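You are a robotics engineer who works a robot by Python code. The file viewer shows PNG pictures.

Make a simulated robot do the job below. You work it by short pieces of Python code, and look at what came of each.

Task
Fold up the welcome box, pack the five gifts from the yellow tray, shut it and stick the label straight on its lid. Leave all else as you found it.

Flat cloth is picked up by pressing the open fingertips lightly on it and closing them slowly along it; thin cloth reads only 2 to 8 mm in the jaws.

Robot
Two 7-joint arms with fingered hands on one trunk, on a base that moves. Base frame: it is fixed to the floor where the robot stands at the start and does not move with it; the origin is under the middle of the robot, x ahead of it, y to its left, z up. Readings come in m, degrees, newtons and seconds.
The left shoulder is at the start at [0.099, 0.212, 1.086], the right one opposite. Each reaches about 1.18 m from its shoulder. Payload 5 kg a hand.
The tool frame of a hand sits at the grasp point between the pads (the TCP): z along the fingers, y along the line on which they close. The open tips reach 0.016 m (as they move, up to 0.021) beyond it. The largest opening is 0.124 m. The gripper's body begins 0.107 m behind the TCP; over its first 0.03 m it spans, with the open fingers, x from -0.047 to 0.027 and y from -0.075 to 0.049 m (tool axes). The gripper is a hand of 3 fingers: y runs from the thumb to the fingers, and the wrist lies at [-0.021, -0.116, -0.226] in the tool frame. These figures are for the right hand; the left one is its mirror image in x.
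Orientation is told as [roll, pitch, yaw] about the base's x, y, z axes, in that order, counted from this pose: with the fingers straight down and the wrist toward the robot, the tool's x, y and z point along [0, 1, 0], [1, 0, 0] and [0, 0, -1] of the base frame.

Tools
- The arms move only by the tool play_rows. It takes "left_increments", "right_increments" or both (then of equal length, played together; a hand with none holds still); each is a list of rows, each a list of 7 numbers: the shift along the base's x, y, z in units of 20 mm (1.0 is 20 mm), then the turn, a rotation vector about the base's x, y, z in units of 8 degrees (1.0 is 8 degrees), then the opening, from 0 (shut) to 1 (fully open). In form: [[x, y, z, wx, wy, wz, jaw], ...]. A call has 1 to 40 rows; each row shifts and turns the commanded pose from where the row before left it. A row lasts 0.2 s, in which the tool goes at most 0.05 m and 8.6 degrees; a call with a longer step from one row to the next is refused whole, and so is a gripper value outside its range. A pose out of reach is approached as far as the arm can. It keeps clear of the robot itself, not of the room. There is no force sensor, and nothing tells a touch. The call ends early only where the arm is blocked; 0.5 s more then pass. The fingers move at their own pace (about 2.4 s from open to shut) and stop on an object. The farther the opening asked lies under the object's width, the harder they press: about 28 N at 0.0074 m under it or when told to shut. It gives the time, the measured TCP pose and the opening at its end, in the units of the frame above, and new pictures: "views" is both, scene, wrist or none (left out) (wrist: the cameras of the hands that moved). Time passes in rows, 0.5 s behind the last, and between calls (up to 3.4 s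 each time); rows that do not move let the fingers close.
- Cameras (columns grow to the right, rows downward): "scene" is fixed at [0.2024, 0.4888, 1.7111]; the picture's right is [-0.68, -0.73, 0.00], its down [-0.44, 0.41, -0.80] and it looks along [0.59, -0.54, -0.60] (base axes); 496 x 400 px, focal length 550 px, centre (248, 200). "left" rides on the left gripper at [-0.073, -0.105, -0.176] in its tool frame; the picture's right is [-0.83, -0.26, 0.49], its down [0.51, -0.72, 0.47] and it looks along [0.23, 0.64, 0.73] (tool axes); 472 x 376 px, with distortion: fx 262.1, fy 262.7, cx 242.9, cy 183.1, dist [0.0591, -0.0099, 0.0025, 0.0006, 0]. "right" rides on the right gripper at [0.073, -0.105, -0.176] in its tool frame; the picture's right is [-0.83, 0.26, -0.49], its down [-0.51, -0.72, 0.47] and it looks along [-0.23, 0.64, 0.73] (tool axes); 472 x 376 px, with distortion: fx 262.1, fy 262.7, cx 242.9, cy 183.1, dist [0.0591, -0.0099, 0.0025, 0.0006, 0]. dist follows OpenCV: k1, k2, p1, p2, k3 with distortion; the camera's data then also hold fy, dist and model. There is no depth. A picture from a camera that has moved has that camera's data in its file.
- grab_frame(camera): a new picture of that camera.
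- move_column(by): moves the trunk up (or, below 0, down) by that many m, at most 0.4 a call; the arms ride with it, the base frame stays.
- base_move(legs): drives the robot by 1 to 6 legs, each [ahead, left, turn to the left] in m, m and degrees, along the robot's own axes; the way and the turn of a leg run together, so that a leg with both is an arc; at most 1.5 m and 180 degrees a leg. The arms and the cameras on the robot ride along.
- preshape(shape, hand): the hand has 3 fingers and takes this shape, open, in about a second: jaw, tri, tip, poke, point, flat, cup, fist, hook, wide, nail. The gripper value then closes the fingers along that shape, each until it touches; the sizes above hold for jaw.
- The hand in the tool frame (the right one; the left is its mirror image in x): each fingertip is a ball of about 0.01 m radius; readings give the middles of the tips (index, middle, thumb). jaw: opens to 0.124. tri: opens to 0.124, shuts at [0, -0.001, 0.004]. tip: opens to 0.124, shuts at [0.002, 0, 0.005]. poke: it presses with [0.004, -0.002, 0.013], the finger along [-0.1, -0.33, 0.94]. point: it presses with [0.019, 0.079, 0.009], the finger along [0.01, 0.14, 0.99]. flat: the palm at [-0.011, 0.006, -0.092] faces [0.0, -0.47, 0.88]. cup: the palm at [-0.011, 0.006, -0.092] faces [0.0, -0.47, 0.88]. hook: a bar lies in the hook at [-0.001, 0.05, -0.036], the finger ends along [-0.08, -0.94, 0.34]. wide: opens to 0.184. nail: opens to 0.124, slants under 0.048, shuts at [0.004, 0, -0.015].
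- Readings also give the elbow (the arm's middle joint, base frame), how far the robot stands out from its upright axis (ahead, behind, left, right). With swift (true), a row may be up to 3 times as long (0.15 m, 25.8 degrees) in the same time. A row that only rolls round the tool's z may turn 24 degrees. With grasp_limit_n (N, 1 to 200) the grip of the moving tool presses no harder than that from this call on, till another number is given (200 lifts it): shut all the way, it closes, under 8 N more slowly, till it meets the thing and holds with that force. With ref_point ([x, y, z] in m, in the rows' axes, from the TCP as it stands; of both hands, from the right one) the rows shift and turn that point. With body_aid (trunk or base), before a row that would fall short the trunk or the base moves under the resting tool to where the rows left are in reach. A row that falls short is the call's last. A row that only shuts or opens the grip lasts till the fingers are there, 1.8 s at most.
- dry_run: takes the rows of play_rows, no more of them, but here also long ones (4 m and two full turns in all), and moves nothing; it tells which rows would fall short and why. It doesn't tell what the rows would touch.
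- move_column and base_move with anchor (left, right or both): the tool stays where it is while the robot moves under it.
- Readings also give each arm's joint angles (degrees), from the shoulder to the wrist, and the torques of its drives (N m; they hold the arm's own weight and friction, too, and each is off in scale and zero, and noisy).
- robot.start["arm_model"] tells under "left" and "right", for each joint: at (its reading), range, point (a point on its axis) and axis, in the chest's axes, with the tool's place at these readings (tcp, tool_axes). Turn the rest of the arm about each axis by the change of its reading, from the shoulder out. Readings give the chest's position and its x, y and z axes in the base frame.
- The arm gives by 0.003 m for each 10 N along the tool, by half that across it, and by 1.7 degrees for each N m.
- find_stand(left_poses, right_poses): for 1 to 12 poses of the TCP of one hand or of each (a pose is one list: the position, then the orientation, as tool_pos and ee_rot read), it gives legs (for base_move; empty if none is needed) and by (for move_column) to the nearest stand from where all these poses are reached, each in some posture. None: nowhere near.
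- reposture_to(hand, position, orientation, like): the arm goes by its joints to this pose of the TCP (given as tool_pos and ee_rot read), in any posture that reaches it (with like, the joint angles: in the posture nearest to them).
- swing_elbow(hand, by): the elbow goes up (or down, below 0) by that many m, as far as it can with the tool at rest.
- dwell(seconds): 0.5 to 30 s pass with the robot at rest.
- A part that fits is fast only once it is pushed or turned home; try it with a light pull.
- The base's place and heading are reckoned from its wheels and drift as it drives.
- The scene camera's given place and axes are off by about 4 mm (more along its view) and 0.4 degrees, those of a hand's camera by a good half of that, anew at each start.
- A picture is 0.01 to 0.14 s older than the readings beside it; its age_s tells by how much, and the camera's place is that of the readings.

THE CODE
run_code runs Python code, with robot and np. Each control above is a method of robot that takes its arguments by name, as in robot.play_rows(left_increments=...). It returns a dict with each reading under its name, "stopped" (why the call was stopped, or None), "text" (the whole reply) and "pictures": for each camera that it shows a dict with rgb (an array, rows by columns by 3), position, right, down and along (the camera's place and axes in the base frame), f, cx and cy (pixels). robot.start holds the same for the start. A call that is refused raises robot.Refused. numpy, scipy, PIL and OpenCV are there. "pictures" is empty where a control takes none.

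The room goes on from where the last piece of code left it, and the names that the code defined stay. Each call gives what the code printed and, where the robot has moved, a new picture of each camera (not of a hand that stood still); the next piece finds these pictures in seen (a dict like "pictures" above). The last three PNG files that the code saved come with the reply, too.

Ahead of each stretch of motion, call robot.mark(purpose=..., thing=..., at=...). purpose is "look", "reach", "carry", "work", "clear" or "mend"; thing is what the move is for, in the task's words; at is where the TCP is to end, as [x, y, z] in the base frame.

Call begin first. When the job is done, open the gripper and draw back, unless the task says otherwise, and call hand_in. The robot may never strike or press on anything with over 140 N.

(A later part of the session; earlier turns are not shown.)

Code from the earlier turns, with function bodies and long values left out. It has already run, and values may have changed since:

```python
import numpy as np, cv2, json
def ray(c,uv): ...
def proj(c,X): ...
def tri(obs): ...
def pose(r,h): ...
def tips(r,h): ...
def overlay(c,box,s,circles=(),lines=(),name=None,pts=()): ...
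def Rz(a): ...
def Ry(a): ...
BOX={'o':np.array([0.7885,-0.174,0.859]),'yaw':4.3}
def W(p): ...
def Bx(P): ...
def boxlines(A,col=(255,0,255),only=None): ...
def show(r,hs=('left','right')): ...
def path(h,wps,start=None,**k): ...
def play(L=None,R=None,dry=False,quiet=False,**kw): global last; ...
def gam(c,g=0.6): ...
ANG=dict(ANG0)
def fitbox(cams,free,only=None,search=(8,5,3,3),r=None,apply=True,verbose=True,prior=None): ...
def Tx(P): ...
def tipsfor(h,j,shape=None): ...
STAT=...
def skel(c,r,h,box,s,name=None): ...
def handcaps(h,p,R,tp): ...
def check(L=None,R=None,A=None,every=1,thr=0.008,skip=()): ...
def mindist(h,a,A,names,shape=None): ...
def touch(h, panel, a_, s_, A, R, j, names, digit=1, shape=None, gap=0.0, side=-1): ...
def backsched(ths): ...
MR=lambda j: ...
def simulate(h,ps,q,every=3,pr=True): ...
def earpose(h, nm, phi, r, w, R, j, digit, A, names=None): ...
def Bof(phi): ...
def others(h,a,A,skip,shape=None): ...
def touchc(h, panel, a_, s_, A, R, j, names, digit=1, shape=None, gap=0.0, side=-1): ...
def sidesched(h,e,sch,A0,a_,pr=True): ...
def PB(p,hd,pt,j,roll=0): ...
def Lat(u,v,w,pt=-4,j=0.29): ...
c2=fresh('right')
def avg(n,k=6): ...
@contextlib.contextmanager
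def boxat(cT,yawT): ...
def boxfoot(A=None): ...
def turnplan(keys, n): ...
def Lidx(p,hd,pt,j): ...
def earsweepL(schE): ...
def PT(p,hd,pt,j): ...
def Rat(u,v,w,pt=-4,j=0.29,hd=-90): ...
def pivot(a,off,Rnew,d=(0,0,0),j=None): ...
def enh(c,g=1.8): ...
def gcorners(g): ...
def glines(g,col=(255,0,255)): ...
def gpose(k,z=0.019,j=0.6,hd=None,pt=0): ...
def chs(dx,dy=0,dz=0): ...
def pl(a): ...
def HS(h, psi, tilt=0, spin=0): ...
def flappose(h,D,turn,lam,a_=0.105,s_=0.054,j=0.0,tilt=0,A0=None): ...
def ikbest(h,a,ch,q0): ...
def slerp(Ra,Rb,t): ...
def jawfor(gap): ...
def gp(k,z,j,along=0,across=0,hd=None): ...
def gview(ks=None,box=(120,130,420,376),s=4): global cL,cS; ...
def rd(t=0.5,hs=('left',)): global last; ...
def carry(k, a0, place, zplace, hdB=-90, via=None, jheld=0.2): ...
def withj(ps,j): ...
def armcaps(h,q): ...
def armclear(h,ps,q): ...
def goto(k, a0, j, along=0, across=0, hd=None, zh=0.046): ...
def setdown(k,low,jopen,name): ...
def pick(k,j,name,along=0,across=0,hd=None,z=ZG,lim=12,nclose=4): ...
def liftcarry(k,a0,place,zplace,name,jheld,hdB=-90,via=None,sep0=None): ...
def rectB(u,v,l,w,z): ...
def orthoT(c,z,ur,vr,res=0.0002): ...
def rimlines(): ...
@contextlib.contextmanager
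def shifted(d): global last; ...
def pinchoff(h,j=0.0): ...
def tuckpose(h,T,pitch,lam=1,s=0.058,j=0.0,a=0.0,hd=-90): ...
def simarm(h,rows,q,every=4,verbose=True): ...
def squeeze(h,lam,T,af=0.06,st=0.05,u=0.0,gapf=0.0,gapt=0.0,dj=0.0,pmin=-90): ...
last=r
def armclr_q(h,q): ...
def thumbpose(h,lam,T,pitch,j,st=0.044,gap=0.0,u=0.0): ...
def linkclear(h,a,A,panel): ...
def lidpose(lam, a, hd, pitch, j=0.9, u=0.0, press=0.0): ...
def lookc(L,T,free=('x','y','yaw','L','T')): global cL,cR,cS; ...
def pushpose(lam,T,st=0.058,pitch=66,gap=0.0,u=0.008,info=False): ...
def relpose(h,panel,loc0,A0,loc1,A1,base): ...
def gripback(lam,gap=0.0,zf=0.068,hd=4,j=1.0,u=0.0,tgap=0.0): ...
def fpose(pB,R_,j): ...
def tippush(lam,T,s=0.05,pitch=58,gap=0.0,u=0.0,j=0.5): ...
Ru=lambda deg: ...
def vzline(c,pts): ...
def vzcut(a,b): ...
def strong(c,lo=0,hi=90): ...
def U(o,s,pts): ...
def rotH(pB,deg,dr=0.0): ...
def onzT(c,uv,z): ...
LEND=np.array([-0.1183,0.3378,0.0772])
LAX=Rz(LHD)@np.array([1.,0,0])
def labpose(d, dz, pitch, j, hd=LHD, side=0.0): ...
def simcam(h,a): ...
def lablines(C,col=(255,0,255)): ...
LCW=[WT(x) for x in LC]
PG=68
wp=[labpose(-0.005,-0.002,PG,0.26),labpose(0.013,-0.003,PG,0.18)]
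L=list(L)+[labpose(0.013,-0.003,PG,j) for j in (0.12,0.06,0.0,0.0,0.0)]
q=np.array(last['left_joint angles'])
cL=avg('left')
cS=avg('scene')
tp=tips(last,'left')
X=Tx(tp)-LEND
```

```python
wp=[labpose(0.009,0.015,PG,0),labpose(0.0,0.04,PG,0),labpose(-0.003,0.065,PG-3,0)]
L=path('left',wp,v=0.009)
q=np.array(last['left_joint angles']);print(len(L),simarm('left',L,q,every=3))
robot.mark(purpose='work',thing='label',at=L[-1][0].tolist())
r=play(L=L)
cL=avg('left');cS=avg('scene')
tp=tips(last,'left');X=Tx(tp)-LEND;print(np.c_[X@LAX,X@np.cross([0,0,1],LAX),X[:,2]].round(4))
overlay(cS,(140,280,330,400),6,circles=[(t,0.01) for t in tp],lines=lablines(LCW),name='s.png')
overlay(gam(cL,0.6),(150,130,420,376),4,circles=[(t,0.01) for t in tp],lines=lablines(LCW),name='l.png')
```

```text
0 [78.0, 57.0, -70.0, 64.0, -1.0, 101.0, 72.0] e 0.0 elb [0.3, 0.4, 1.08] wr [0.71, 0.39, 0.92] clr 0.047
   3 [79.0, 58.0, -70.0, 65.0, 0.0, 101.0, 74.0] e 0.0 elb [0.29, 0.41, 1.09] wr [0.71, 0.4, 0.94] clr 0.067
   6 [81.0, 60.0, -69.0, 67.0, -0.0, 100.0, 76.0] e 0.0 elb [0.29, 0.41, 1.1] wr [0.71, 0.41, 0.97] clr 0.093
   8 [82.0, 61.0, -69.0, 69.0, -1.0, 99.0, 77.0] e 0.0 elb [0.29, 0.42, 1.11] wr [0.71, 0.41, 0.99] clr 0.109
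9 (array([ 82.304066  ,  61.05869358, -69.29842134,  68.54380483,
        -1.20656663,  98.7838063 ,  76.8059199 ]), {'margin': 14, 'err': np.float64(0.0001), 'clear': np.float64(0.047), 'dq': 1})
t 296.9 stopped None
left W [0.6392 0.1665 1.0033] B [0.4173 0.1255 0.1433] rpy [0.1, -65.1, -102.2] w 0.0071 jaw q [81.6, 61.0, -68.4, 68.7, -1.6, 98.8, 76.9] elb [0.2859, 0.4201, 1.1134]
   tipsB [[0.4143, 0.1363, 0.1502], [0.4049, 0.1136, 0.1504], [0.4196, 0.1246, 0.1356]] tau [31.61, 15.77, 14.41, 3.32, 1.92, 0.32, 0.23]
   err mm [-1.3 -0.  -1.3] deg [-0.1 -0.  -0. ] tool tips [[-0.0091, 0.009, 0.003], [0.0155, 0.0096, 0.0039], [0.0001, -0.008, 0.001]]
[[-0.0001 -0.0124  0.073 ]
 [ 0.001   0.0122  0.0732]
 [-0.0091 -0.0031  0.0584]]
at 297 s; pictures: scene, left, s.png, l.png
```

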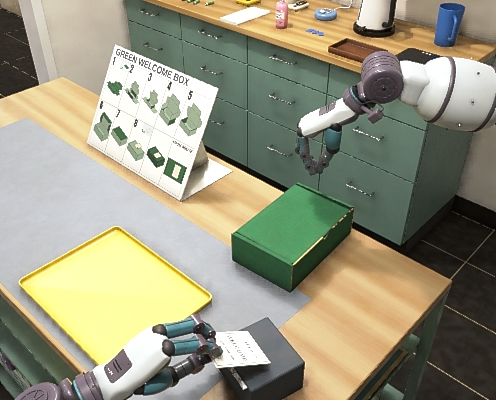

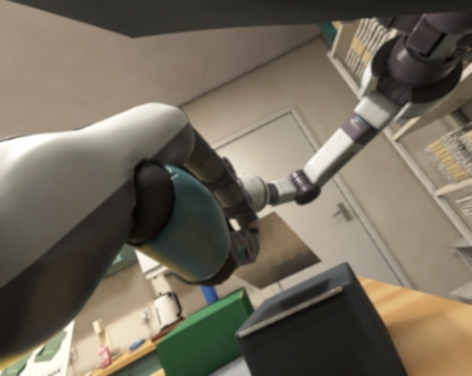

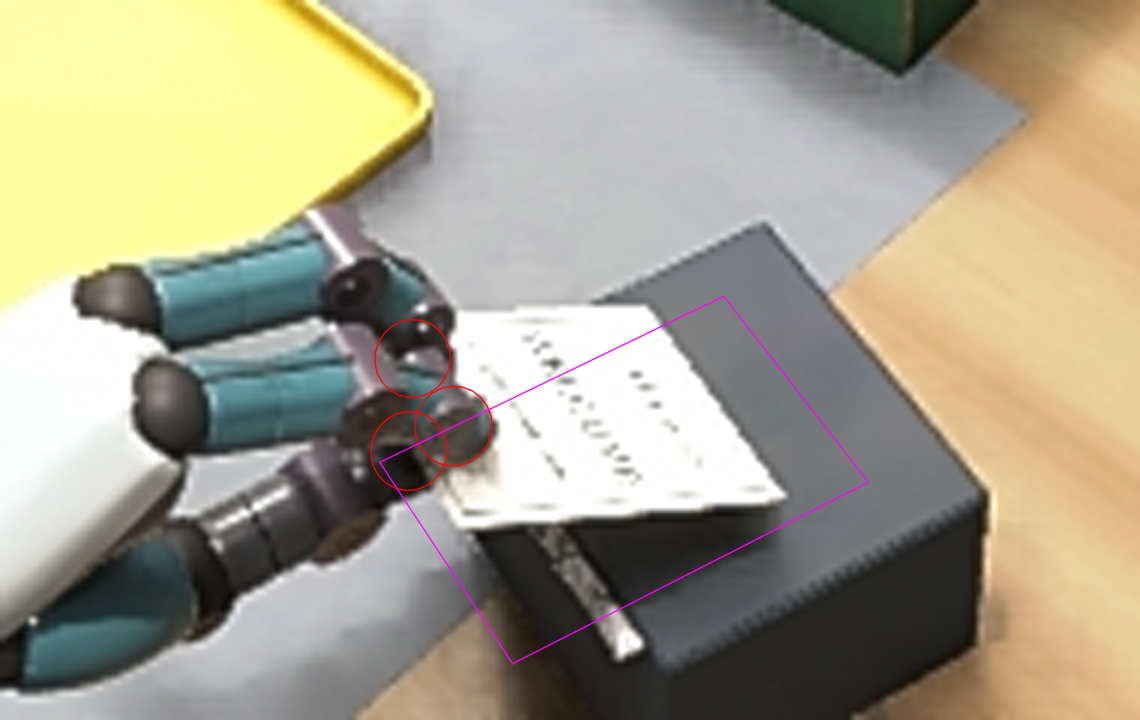

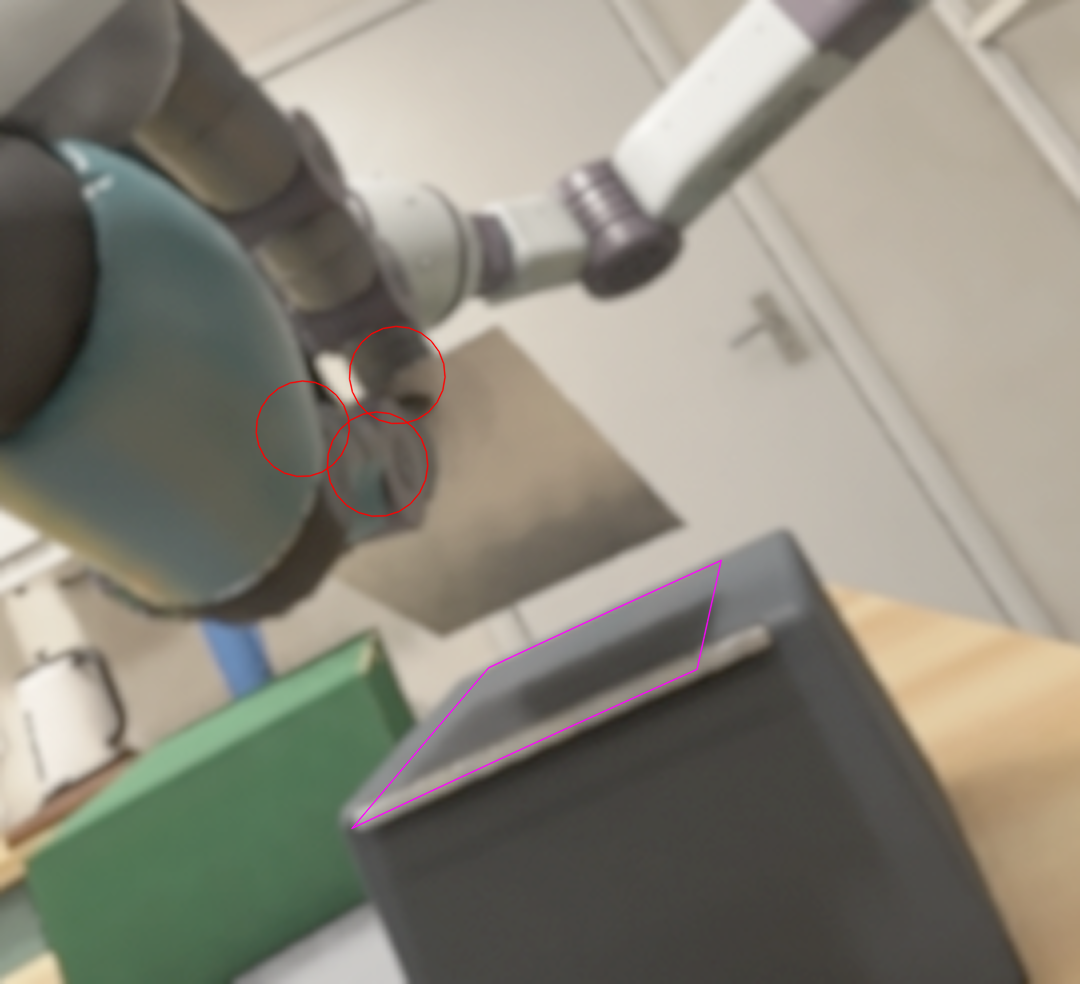

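```python
STAT_label=STAT.get('label')
def Uz(o,s,p): return [((x+.5)/s-.5+o[0],(y+.5)/s-.5+o[1]) for x,y in p]
uL=Uz((150,130),4,[(497,326),(686,525),(443,637)])
uS=Uz((140,280),6,[(465,528),(785,497),(648,307)])
pT,RT=pose(last,'left')
Ps=[]
for a,b in zip(uL,uS):
    X,e=tri([(cL,a),(cS,b)]);Ps.append(X);print(Tx(X).round(4),'tool',((X-pT)@RT).round(4),np.round(e,4))
Ps=np.array(Ps);print(np.linalg.norm(Ps[1]-Ps[0]),np.linalg.norm(Ps[2]-Ps[1]),np.degrees(np.arccos(np.dot(Ps[1]-Ps[0],Ps[2]-Ps[1])/np.linalg.norm(Ps[1]-Ps[0])/np.linalg.norm(Ps[2]-Ps[1]))))
cR=avg('right')
fitbox([cR,cS],['x','y','yaw'],only=['base','F','B','Sf','Sn'],apply=False)
overlay(cR,(0,40,280,376),3,lines=boxlines(),name='r.png')
overlay(cS,(220,170,370,300),7,lines=boxlines(),name='s.png')
```

```text
[-0.1522  0.3596  0.1469] tool [-0.0354  0.0012 -0.0059] [0.0006 0.0006]
[-0.1799  0.2656  0.0908] tool [-0.0358 -0.0084  0.1065] [0.0005 0.0005]
[-0.1083  0.2438  0.0924] tool [ 0.039  -0.0066  0.1068] [0.0005 0.0005]
0.1128760783799813 0.07483663278859005 90.12810459946547
fit {'x': (0.9, 0.2), 'y': (1.2, 0.3), 'yaw': (0.3, 0.1)} n [136, 298] med 0.58
Traceback (most recent call last):
  File "code222", line 12, in <module>
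    overlay(cR,(0,40,280,376),3,lines=boxlines(),name='r.png')
                                      ~~~~~~~~^^
TypeError: boxlines() missing 1 required positional argument: 'A'
at 297 s; pictures: none, as the robot has not moved
```

```python
fitbox([cR,cS],['x','y','yaw'],only=['base','F','B','Sf','Sn'],apply=False)
fitbox([cR],['x','y','yaw'],only=['base','F','B','Sf','Sn'],apply=False)
fitbox([cS],['x','y','yaw'],only=['base','F','B','Sf','Sn'],apply=False)
overlay(cR,(0,40,280,376),3,lines=boxlines(ANG),name='r.png')
overlay(cS,(220,170,370,300),7,lines=boxlines(ANG),name='s.png')
```

```text
fit {'x': (0.9, 0.2), 'y': (1.2, 0.3), 'yaw': (0.3, 0.1)} n [136, 298] med 0.58
fit {'x': (2.4, 0.1), 'y': (-3.2, 0.2), 'yaw': (0.1, 0.1)} n [130] med 0.29
fit {'x': (-0.4, 0.3), 'y': (1.3, 0.3), 'yaw': (0.4, 0.2)} n [302] med 0.5
at 297 s; pictures: r.png, s.png
```

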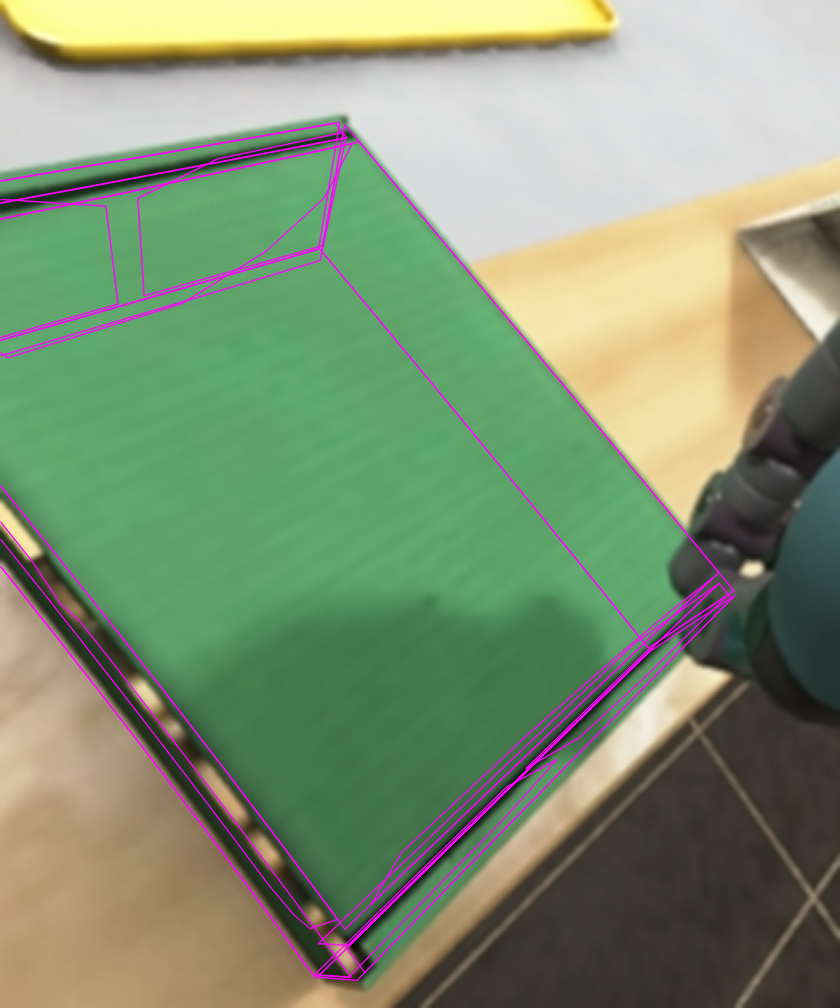

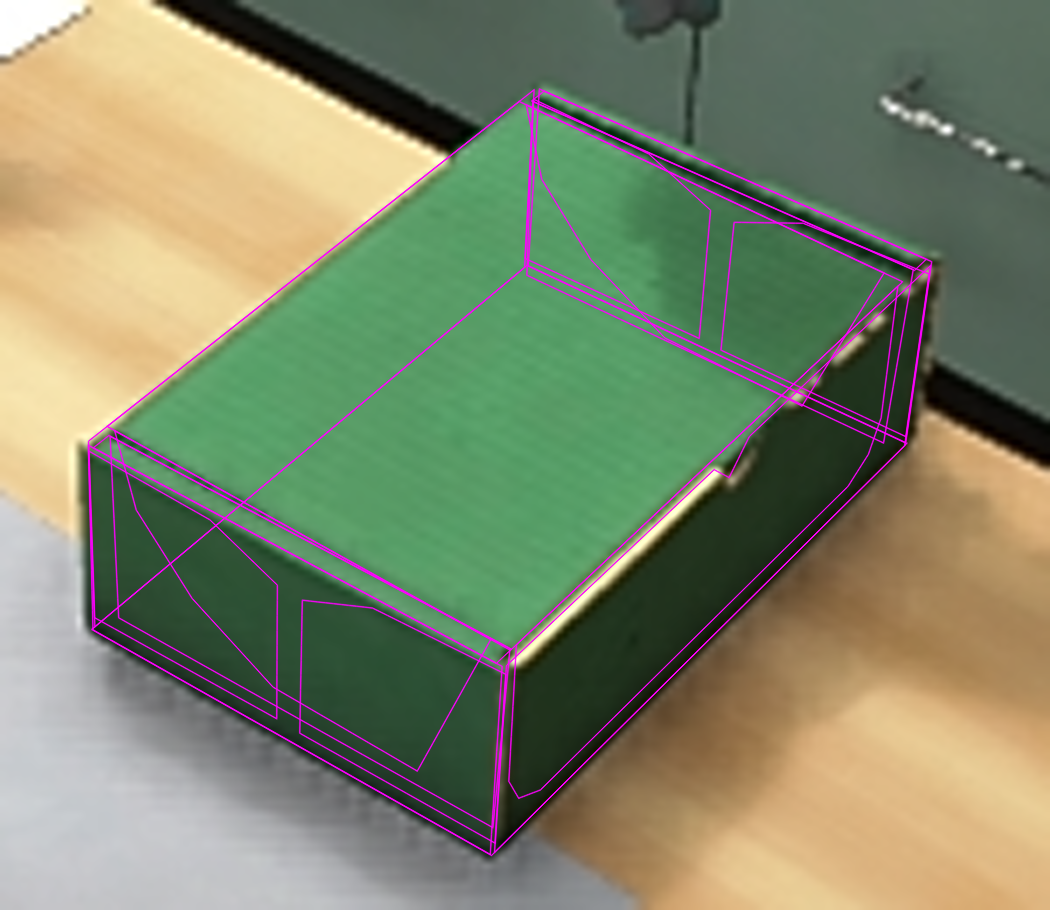

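```python
fitbox([cR,cS],['x','y','yaw'],only=['base','F','B','Sf','Sn'])
dv=Rz(BOX['yaw'])@np.array([0,1.,0])
LW,LL=0.075,0.113
def labframe(P0,P1,P2):
    # P0 free corner (near robot at pickup), P1 far corner same side, P2 other far corner; returns far edge centre and axes (a: along to far end, b: across, n: up)
    a=(P1-P0)/np.linalg.norm(P1-P0);b=P2-P1;b-=a*(b@a);b/=np.linalg.norm(b)
    return (P1+P2)/2,np.c_[a,b,np.cross(a,b)]
Pt=(Ps-pT)@RT
LF,LR=labframe(*Pt);print(LF,LR)
def labcorners(p,LF=None,LR=None):
    LF=globals()['LF'] if LF is None else LF;LR=globals()['LR'] if LR is None else LR
    q=[LF+LR@np.array([a,b,0]) for a,b in((-LL,-LW/2),(0,-LW/2),(0,LW/2),(-LL,LW/2))]
    return p[0]+np.array(q)@p[1].T
def lidz(v): return 0.082-(v+0.078)*0.005/0.156
def place(tilt,h=0.0,u=-0.017,v=-0.0565,yaw=0.0,j=0.0):
    # far edge centre at box (u,v), h over the lid, label rising toward the hand by tilt
    Rl=Rz(BOX['yaw']-90+yaw)@Ry(tilt)
    R_=Rl@LR.T
    return (W([u,v,lidz(v)+h])-R_@LF,R_,j)
pp=place(27,0.02);print(Bx(pp[0]),Bx(labcorners(pp)).round(4),np.degrees(np.arccos(-pp[1][2,2])))
wp=[PT([-0.125,0.31,0.18],-80,53,0),PT([-0.135,0.19,0.195],-48,44,0),PT([-0.11,0.06,0.19],-18,50,0),place(33,0.04),pp]
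L=path('left',wp,v=0.03,w=7)
q=np.array(last['left_joint angles']);print(len(L),simarm('left',L,q,every=2))
print([round(Tx(labcorners(p))[:,2].min(),3) for p in L])
print([Tx(labcorners(p))[1:3].mean(0)[:2].round(2).tolist() for p in L])
check(L=L,A=ANG,skip=('label',),thr=0.02)
```

```text
fit {'x': (0.9, 0.2), 'y': (1.2, 0.3), 'yaw': (0.3, 0.1)} n [136, 298] med 0.58
[ 0.00162949 -0.00751161  0.10664874] [[-0.00342302  0.99967673 -0.0251935 ]
 [-0.08560511  0.02480822  0.99602024]
 [ 0.99632326  0.00556609  0.08549252]]
[-0.01903623  0.03946739  0.14841872] [[-0.0545  0.0442  0.1526]
 [-0.0545 -0.0565  0.1013]
 [ 0.0205 -0.0565  0.1013]
 [ 0.0205  0.0442  0.1526]] 67.90478357163244
   0 [81.0, 63.0, -68.0, 72.0, -2.0, 94.0, 77.0] e 0.0 elb [0.27, 0.43, 1.12] wr [0.7, 0.41, 1.01] clr 0.117
   2 [80.0, 72.0, -68.0, 86.0, -1.0, 75.0, 76.0] e 0.0 elb [0.22, 0.46, 1.15] wr [0.64, 0.4, 1.05] clr 0.147
   4 [79.0, 79.0, -67.0, 99.0, -1.0, 56.0, 75.0] e 0.0 elb [0.17, 0.48, 1.19] wr [0.59, 0.37, 1.09] clr 0.172
   6 [78.0, 83.0, -67.0, 113.0, 1.0, 32.0, 75.0] e 0.0 elb [0.15, 0.49, 1.2] wr [0.54, 0.3, 1.11] clr 0.158
   8 [80.0, 83.0, -68.0, 125.0, 0.0, 6.0, 78.0] e 0.0 elb [0.14, 0.49, 1.21] wr [0.49, 0.22, 1.13] clr 0.159
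   10 [74.0, 76.0, -62.0, 134.0, -4.0, -21.0, 80.0] e 0.0 elb [0.18, 0.47, 1.16] wr [0.46, 0.13, 1.13] clr 0.154
   12 [72.0, 63.0, -62.0, 138.0, -11.0, -48.0, 78.0] e 0.0 elb [0.25, 0.43, 1.09] wr [0.44, 0.03, 1.11] clr 0.143
   14 [71.0, 48.0, -64.0, 135.0, -20.0, -68.0, 75.0] e 0.0 elb [0.32, 0.35, 1.02] wr [0.44, -0.07, 1.1] clr 0.132
   16 [72.0, 37.0, -66.0, 128.0, -30.0, -75.0, 74.0] e 0.0 elb [0.36, 0.28, 0.97] wr [0.47, -0.14, 1.08] clr 0.084
   18 [72.0, 26.0, -68.0, 118.0, -39.0, -81.0, 75.0] e 0.0 elb [0.39, 0.2, 0.95] wr [0.51, -0.22, 1.06] clr 0.048
   20 [72.0, 20.0, -70.0, 108.0, -50.0, -83.0, 79.0] e 0.0 elb [0.4, 0.15, 0.94] wr [0.53, -0.27, 1.01] clr 0.032
   21 [71.0, 20.0, -72.0, 106.0, -55.0, -83.0, 82.0] e 0.0 elb [0.4, 0.15, 0.93] wr [0.53, -0.27, 0.99] clr 0.026
22 (array([ 71.25119311,  19.78934792, -71.90932433, 106.35343793,
       -54.58753445, -82.66075287,  82.45117856]), {'margin': 6, 'err': np.float64(0.0001), 'clear': np.float64(0.026), 'dq': 14})
[np.float64(0.094), np.float64(0.098), np.float64(0.102), np.float64(0.106), np.float64(0.109), np.float64(0.11), np.float64(0.111), np.float64(0.112), np.float64(0.112), np.float64(0.113), np.float64(0.113), np.float64(0.114), np.float64(0.114), np.float64(0.115), np.float64(0.116), np.float64(0.116), np.float64(0.117), np.float64(0.118), np.float64(0.119), np.float64(0.121), np.float64(0.111), np.float64(0.101)]
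[[-0.14, 0.25], [-0.13, 0.24], [-0.12, 0.24], [-0.11, 0.23], [-0.11, 0.23], [-0.1, 0.21], [-0.1, 0.19], [-0.09, 0.17], [-0.09, 0.15], [-0.08, 0.13], [-0.07, 0.11], [-0.06, 0.09], [-0.05, 0.06], [-0.04, 0.04], [-0.02, 0.02], [0.0, 0.0], [0.02, -0.01], [0.04, -0.03], [0.06, -0.05], [0.08, -0.07], [0.09, -0.07], [0.09, -0.07]]
rows 22 worst 99 ('left', [71.0, 20.0, -72.0, 106.0, -55.0, -83.0, 82.0], [0.4, 0.15, 0.93])
at 297 s; pictures: none, as the robot has not moved
```

```python
pp=place(29,0.015)
wp=[PT([-0.125,0.31,0.18],-80,53,0),PT([-0.135,0.19,0.195],-48,44,0),PT([-0.11,0.06,0.19],-18,50,0),place(33,0.04),pp]
L=path('left',wp,v=0.03,w=7)
robot.mark(purpose='carry',thing='label',at=L[-1][0].tolist())
r=play(L=L)
cL=avg('left');cS=avg('scene');cR=avg('right')
lc=labcorners(pose(last,'left'));print(Bx(lc).round(4))
overlay(cS,(220,170,400,320),6,lines=lablines(lc),name='s.png')
overlay(cR,(0,40,280,376),3,lines=lablines(lc),name='r.png')
overlay(gam(cL,0.7),(100,100,472,376),3,lines=lablines(lc),name='l.png')
```

```text
t 301.8 stopped None
left W [ 0.7868 -0.2534  1.0083] B [-0.0198  0.0379  0.1483] rpy [-2.7, -66.1, 11.6] w 0.0019 jaw q [68.5, 18.3, -68.0, 106.3, -54.5, -80.3, 79.5] elb [0.3865, 0.1377, 0.9151]
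   tipsB [[-0.0275, 0.031, 0.154], [-0.0053, 0.0306, 0.1553], [-0.0219, 0.0386, 0.1411]] tau [33.59, -7.53, 11.64, 11.03, -1.79, 0.29, 0.22]
   err mm [-0.1 -0.7  1.6] deg [ 0.1 -0.2  0.1] tool tips [[-0.008, 0.0078, 0.004], [0.0142, 0.0097, 0.004], [-0.002, -0.0069, 0.0023]]
[[-0.0552  0.0424  0.1526]
 [-0.0549 -0.0566  0.0982]
 [ 0.0201 -0.0564  0.0983]
 [ 0.0198  0.0426  0.1527]]
at 302 s; pictures: scene, left, s.png, r.png, l.png
```

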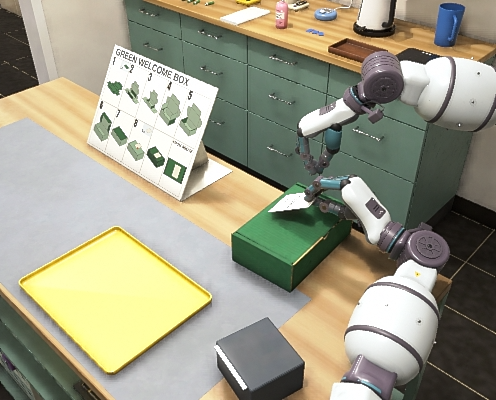

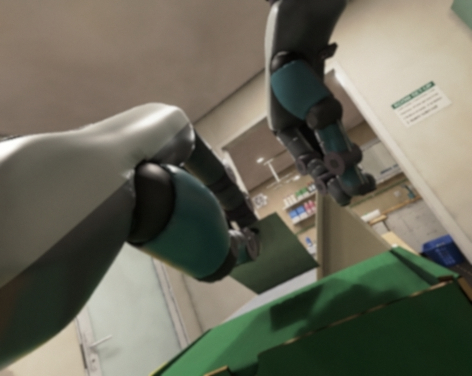

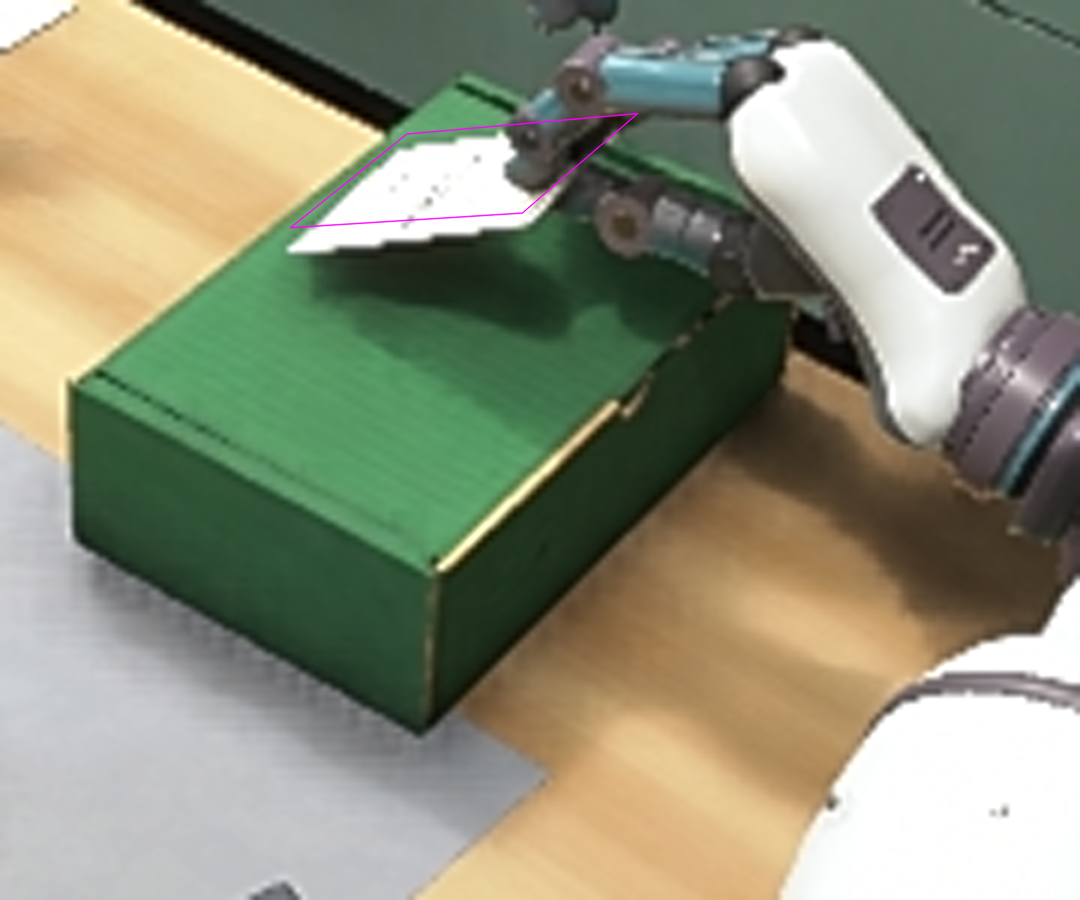

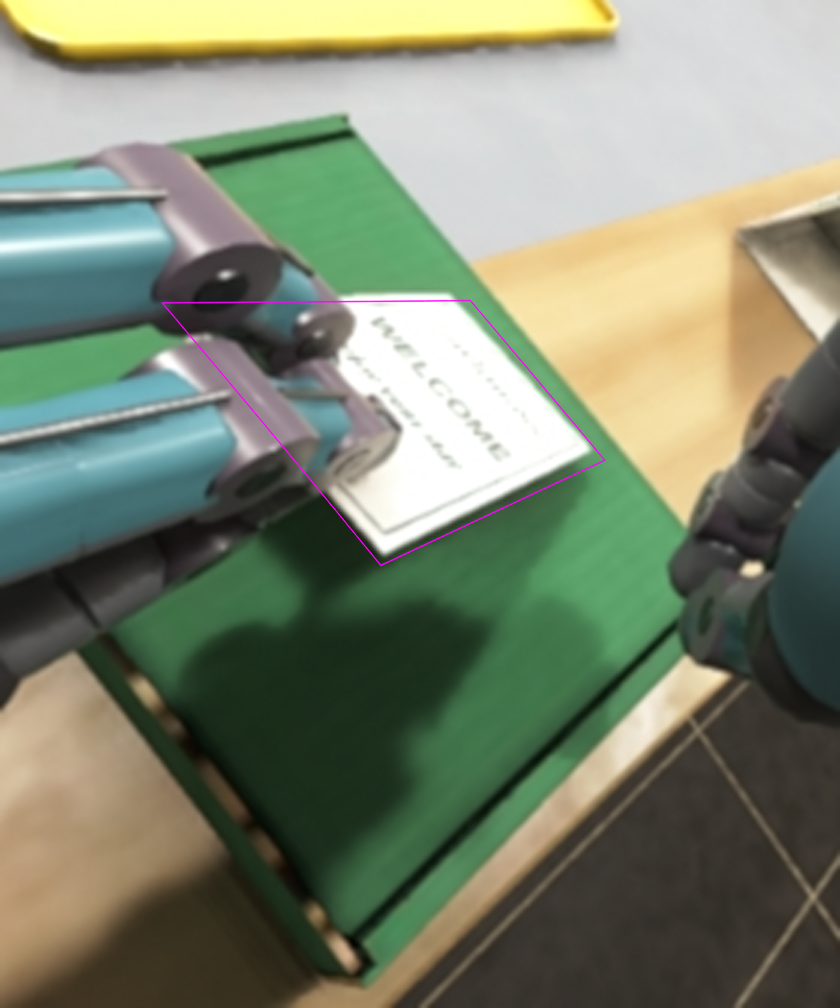

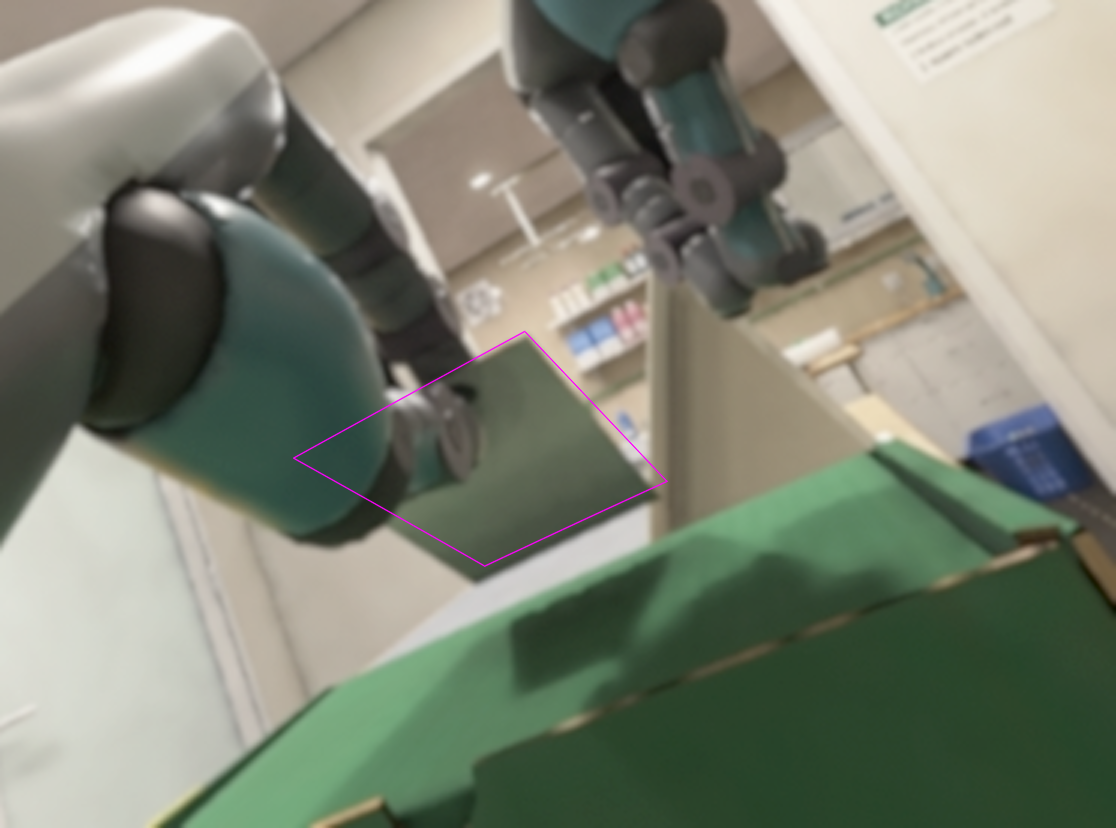

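```python
obs={'R':(cR,dict(zip((0,1,2),Uz((0,40),3,[(386,556),(592,452),(451,294)])))),
     'L':(cL,dict(zip((0,1,2),Uz((100,100),3,[(523,337),(658,495),(476,582)])))),
     'S':(cS,dict(zip((1,2,3),Uz((220,170),6,[(400,148),(288,252),(524,226)]))))}
for i in range(3):
    o=[(c,d[i]) for c,d in obs.values() if i in d];X,e=tri(o);print(i,Bx(X).round(4),np.round(e,4))
    o=[(c,d[i]) for c,d in (obs['R'],obs['L'])];X,e=tri(o);print('  RL',Bx(X).round(4),np.round(e,4))
for cs in ([cL],[cR],[cS],[cL,cR],[cL,cR,cS]):
    fitbox(cs,['x','y','yaw'],only=['base','F','B','Sf','Sn'],apply=False)
overlay(cR,(90,120,220,240),8,name='r.png')
overlay(gam(cL,0.7),(200,190,340,310),8,name='l.png')
overlay(gam(cL,0.7),(130,230,472,376),3,lines=boxlines(ANG,only=['F','L','Rn','Rf']),name='l2.png')
```

```text
0 [-0.0539  0.0401  0.1517] [0.0002 0.0002]
  RL [-0.0539  0.0401  0.1517] [0.0002 0.0002]
1 [-0.0498 -0.0562  0.0951] [0.0005 0.0003 0.0006]
  RL [-0.0498 -0.0568  0.0952] [0.0001 0.0001]
2 [ 0.026  -0.0536  0.094 ] [0.0012 0.0015 0.002 ]
  RL [ 0.0258 -0.0545  0.0948] [0.0008 0.0008]
fit {'x': (0.1, 0.5), 'y': (-5.7, 0.2), 'yaw': (-1.3, 0.2)} n [86] med 0.46
fit {'x': (1.3, 0.2), 'y': (-4.4, 0.2), 'yaw': (-0.4, 0.1)} n [126] med 0.45
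fit {'x': (-1.5, 0.3), 'y': (-0.2, 0.4), 'yaw': (-0.1, 0.2)} n [273] med 0.49
fit {'x': (1.3, 0.2), 'y': (-5.0, 0.2), 'yaw': (-0.6, 0.1)} n [85, 124] med 0.52
fit {'x': (0.8, 0.1), 'y': (-4.0, 0.3), 'yaw': (-0.3, 0.1)} n [84, 127, 263] med 0.75
at 302 s; pictures: r.png, l.png, l2.png
```

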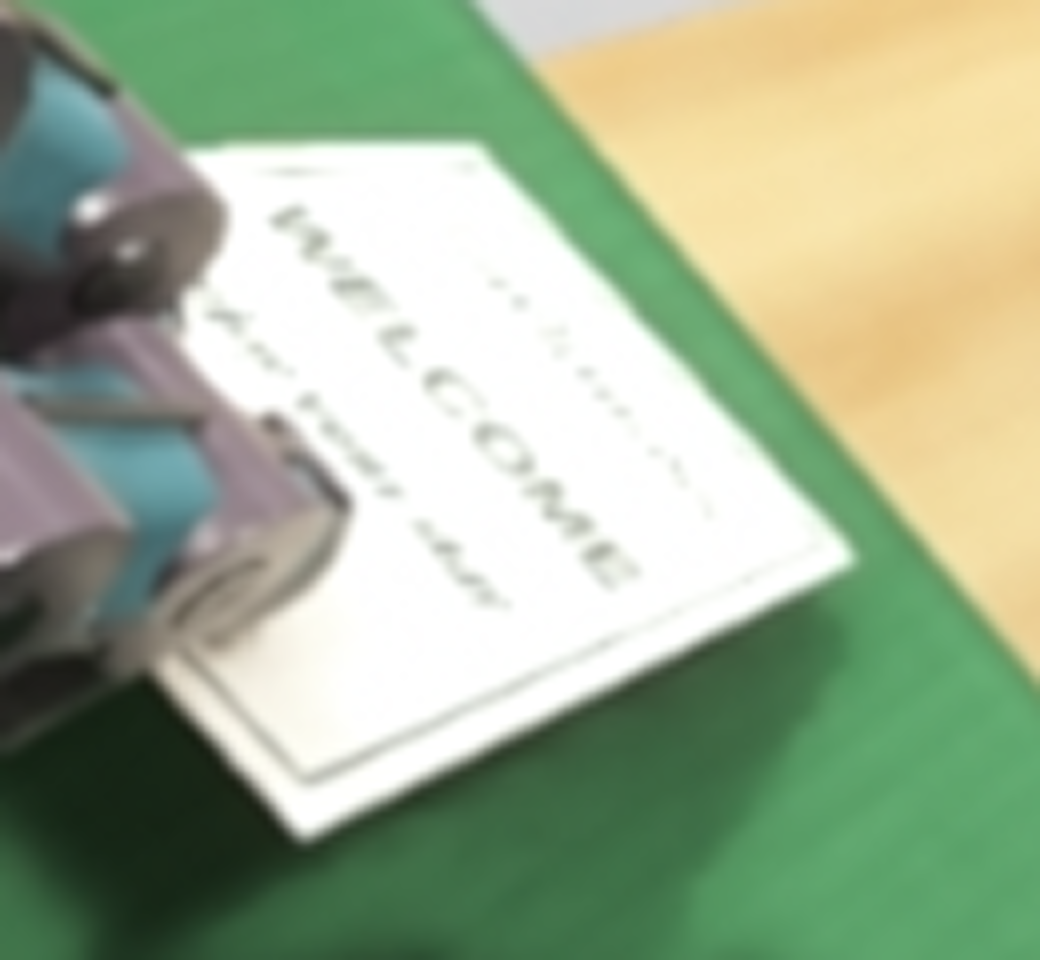

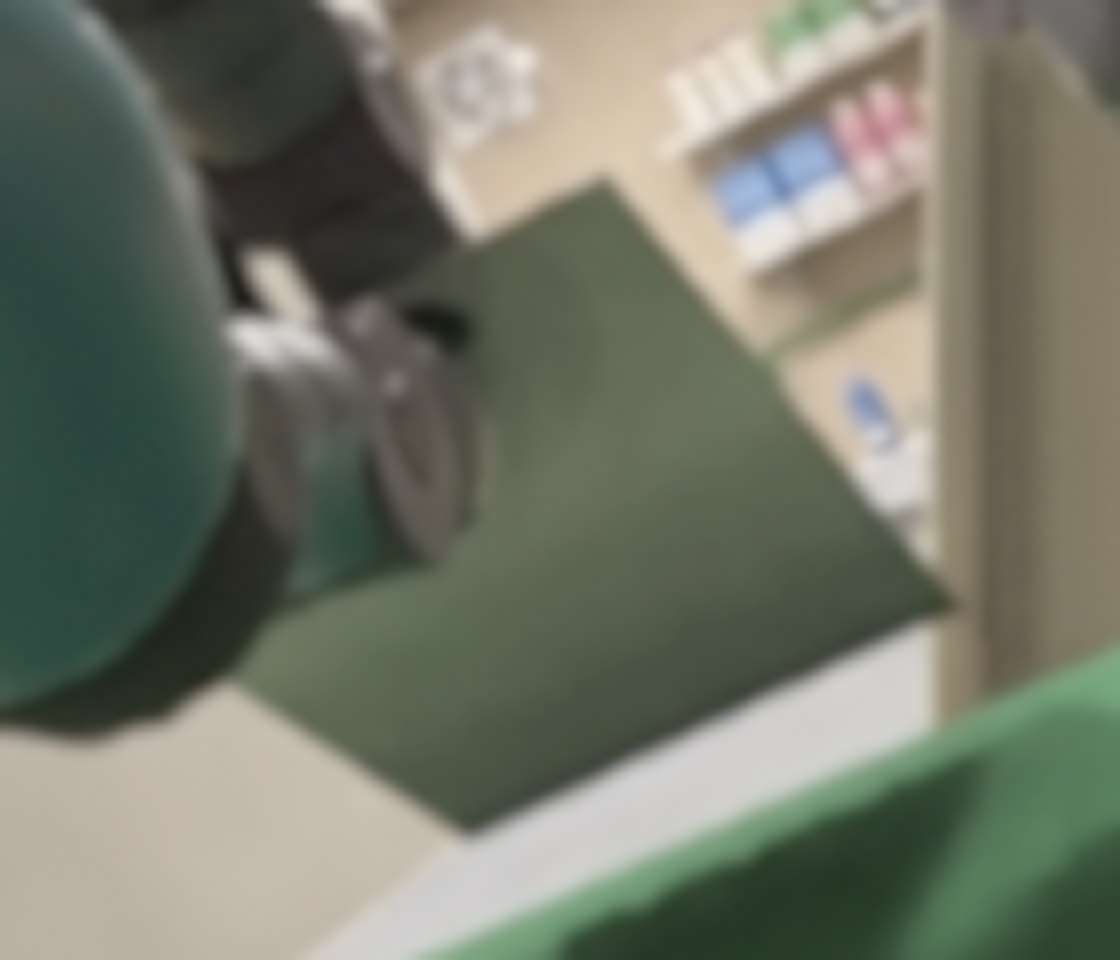

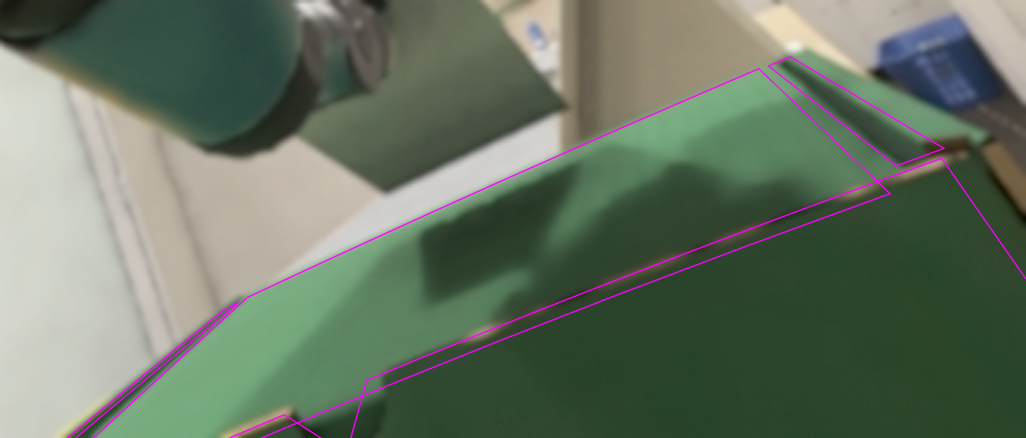

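```python
fitbox([cL,cR],['x','y','yaw'],only=['base','F','B','Sf','Sn'])
dv=Rz(BOX['yaw'])@np.array([0,1.,0])
oR=Uz((90,120),8,[(303,846),(861,560),(481,141)]);oL=Uz((200,190),8,[(606,174),(960,606),(467,836)])
Ps=[]
for a,b in zip(oR,oL):
    X,e=tri([(cR,a),(cL,b)]);Ps.append(X);print(Bx(X).round(4),np.round(e,4))
Ps=np.array(Ps);B_=Bx(Ps)
print('len',np.linalg.norm(Ps[1]-Ps[0]),np.linalg.norm(Ps[2]-Ps[1]))
print('yaw long',np.degrees(np.arctan2(B_[1,0]-B_[0,0],-(B_[1,1]-B_[0,1]))),'yaw short',np.degrees(np.arctan2(B_[2,1]-B_[1,1],B_[2,0]-B_[1,0])))
def edgepts(c,A,B,chan,n=30,sr=4):
    # subpixel edge points between pixels A and B
    A=np.array(A,float);B=np.array(B,float);t=(B-A)/np.linalg.norm(B-A);nn=np.array([t[1],-t[0]]);g=chan(c['rgb'].astype(np.float32)).astype(np.float32)
    s=np.arange(-sr,sr+.01,0.1);out=[]
    for f in np.linspace(0,1,n):
        Q=A+f*(B-A)+s[:,None]*nn
        pr=cv2.remap(g,Q[:,0].astype(np.float32)[None],Q[:,1].astype(np.float32)[None],cv2.INTER_LINEAR)[0]
        d=np.abs(np.gradient(pr));k=np.convolve(d,np.ones(11),'same').argmax();w=d*(abs(s-s[k])<1.8);out.append(A+f*(B-A)+nn*(w@s)/w.sum())
    return np.array(out)
def onzB(c,uvs,z):
    o=np.array(c['position']);D=np.array([ray(c,u) for u in uvs]);return Bx(o+D*((0.86+z-o[2])/D[:,2])[:,None])
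red=lambda im: im[...,0]
a,b=proj(cR,[W([0.105,-0.080,0.082]),W([-0.085,-0.080,0.082])])
E=onzB(cR,edgepts(cR,a,b,red),0.082);k=np.polyfit(E[:,0],E[:,1],1);print('back edge',np.degrees(k[0]),k[1],np.std(E[:,1]-np.polyval(k,E[:,0])))
im=overlay(cR,(0,40,280,376),3,lines=boxlines(ANG,only=['F','L','Rn','Rf'])+[(Ps[0],Ps[1]),(Ps[1],Ps[2])],name='r.png')
```

```text
fit {'x': (1.3, 0.2), 'y': (-5.0, 0.2), 'yaw': (-0.6, 0.1)} n [85, 124] med 0.52
[-0.0497  0.0407  0.1517] [0.0005 0.0005]
[-0.0437 -0.058   0.0943] [0.0005 0.0005]
[ 0.0322 -0.0538  0.0946] [0.0008 0.0008]
len 0.11436080423485287 0.07600030582026084
yaw long 3.489788335280601 yaw short 3.2158548355073924
back edge 0.11619187206230275 -0.07655549283845864 0.00011298937308990851
at 302 s; pictures: r.png
```

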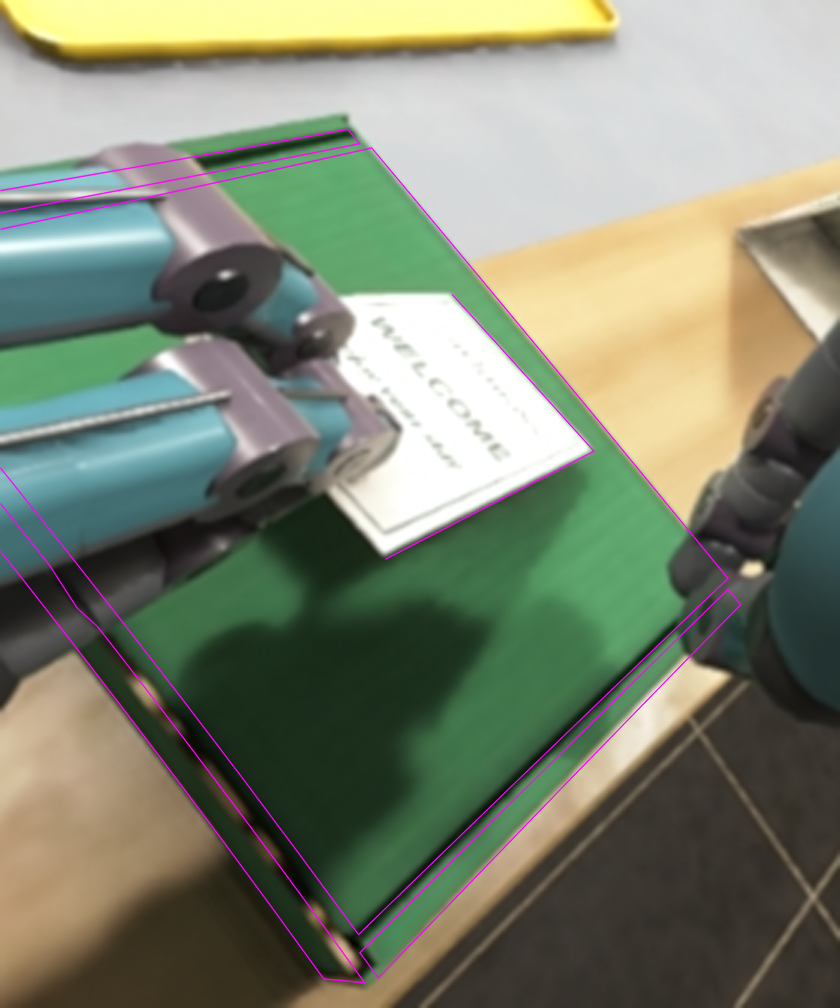

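```python
print('R',onzB(cR,Uz((0,40),3,[(346,116),(368,982),(355,136),(357,932),(200,165),(675,628),(322,975)]),0.081).round(4))
print('S',onzB(cS,Uz((220,170),6,[(70,383),(438,570),(466,72)]),0.081).round(4))
# independent check of label against lid edge, both from the scene camera
a,b=proj(cS,[W([0.11,0.080,0.081]),W([0.03,0.080,0.081])])
print(simarm('left',[place(20)],np.array(last['left_joint angles'])))
```

```text
R [[ 0.1257 -0.0781  0.081 ]
 [-0.1203  0.0782  0.081 ]
 [ 0.116  -0.0752  0.081 ]
 [-0.1099  0.0744  0.081 ]
 [ 0.116  -0.0181  0.081 ]
 [-0.1107 -0.0463  0.081 ]
 [-0.1114  0.0841  0.081 ]]
S [[ 0.1297 -0.0749  0.081 ]
 [ 0.1249  0.0834  0.081 ]
 [-0.1179 -0.0756  0.081 ]]
   0 [67.0, 19.0, -72.0, 101.0, -67.0, -79.0, 89.0] e 0.0 elb [0.37, 0.14, 0.9] wr [0.53, -0.27, 0.92] clr -0.013
(array([ 66.72526457,  18.80163902, -72.12546717, 101.09066849,
       -67.09014237, -79.28904384,  89.17286426]), {'margin': 36, 'err': np.float64(0.0), 'clear': np.float64(-0.013), 'dq': 13})
at 302 s; pictures: none, as the robot has not moved
```

```python
BOX['o']=W([0.003,0,0])
LW,LL=0.076,0.114
pT,RT=pose(last,'left')
def setlab(Ps,ref):
    global LF,LR
    Pt=(Ps-ref[0])@ref[1]
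    a=(Pt[1]-Pt[0]);a/=np.linalg.norm(a);b=Pt[2]-Pt[1];b/=np.linalg.norm(b)
    U_,_,Vt=np.linalg.svd(np.c_[a,b,np.cross(a,b)]);LR=U_@Vt;LF=(Pt[1]+Pt[2])/2
setlab(Ps,(pT,RT));print(LF,LR.round(3))
print(Bx(labcorners((pT,RT))).round(4))
pp=place(30,0.003,yaw=0.1);print(Bx(pp[0]),Bx(labcorners(pp)).round(4),np.degrees(np.arccos(-pp[1][2,2])))
L=path('left',[pp],v=0.005,w=1.5)
check(L=L,A=ANG,skip=('label',),thr=0.02)
robot.mark(purpose='carry',thing='label',at=L[-1][0].tolist())
r=play(L=L)
cL=avg('left');cS=avg('scene');cR=avg('right')
lc=labcorners(pose(last,'left'));print(Bx(lc).round(4))
overlay(cR,(90,125,220,245),8,name='r.png')
overlay(gam(cL,0.7),(200,190,340,310),8,name='l.png')
```

```text
[ 0.00769788 -0.01084583  0.10816912] [[ 0.037  0.999 -0.005]
 [-0.109  0.009  0.994]
 [ 0.993 -0.037  0.109]]
[[-0.0525  0.0403  0.1515]
 [-0.0467 -0.0581  0.0943]
 [ 0.0292 -0.0537  0.0946]
 [ 0.0234  0.0447  0.1518]]
[-0.02079597  0.03829779  0.13794313] [[-0.0552  0.0422  0.1413]
 [-0.055  -0.0566  0.0843]
 [ 0.021  -0.0564  0.0843]
 [ 0.0208  0.0423  0.1413]] 66.27075529087276
rows 4 worst 99 ('left', [68.0, 20.0, -69.0, 107.0, -54.0, -77.0, 82.0], [0.38, 0.15, 0.91])
t 302.9 stopped None
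left W [ 0.7855 -0.2564  0.999 ] B [-0.0208  0.0401  0.139 ] rpy [-3.2, -66.3, 9.1] w 0.0019 jaw q [68.0, 19.8, -68.5, 106.7, -54.5, -77.2, 81.6] elb [0.3781, 0.1468, 0.9139]
   tipsB [[-0.0288, 0.0335, 0.1447], [-0.0066, 0.0322, 0.146], [-0.0229, 0.0408, 0.1318]] tau [32.17, -7.42, 11.82, 11.82, -1.73, 0.1, 0.17]
   err mm [-1.8 -0.2  1.1] deg [ 0.  -0.1  0.2] tool tips [[-0.008, 0.0078, 0.004], [0.0142, 0.0097, 0.004], [-0.002, -0.0069, 0.0023]]
[[-0.0552  0.0438  0.1423]
 [-0.0546 -0.055   0.0855]
 [ 0.0214 -0.0546  0.0855]
 [ 0.0208  0.0442  0.1424]]
at 303 s; pictures: scene, left, r.png, l.png
```

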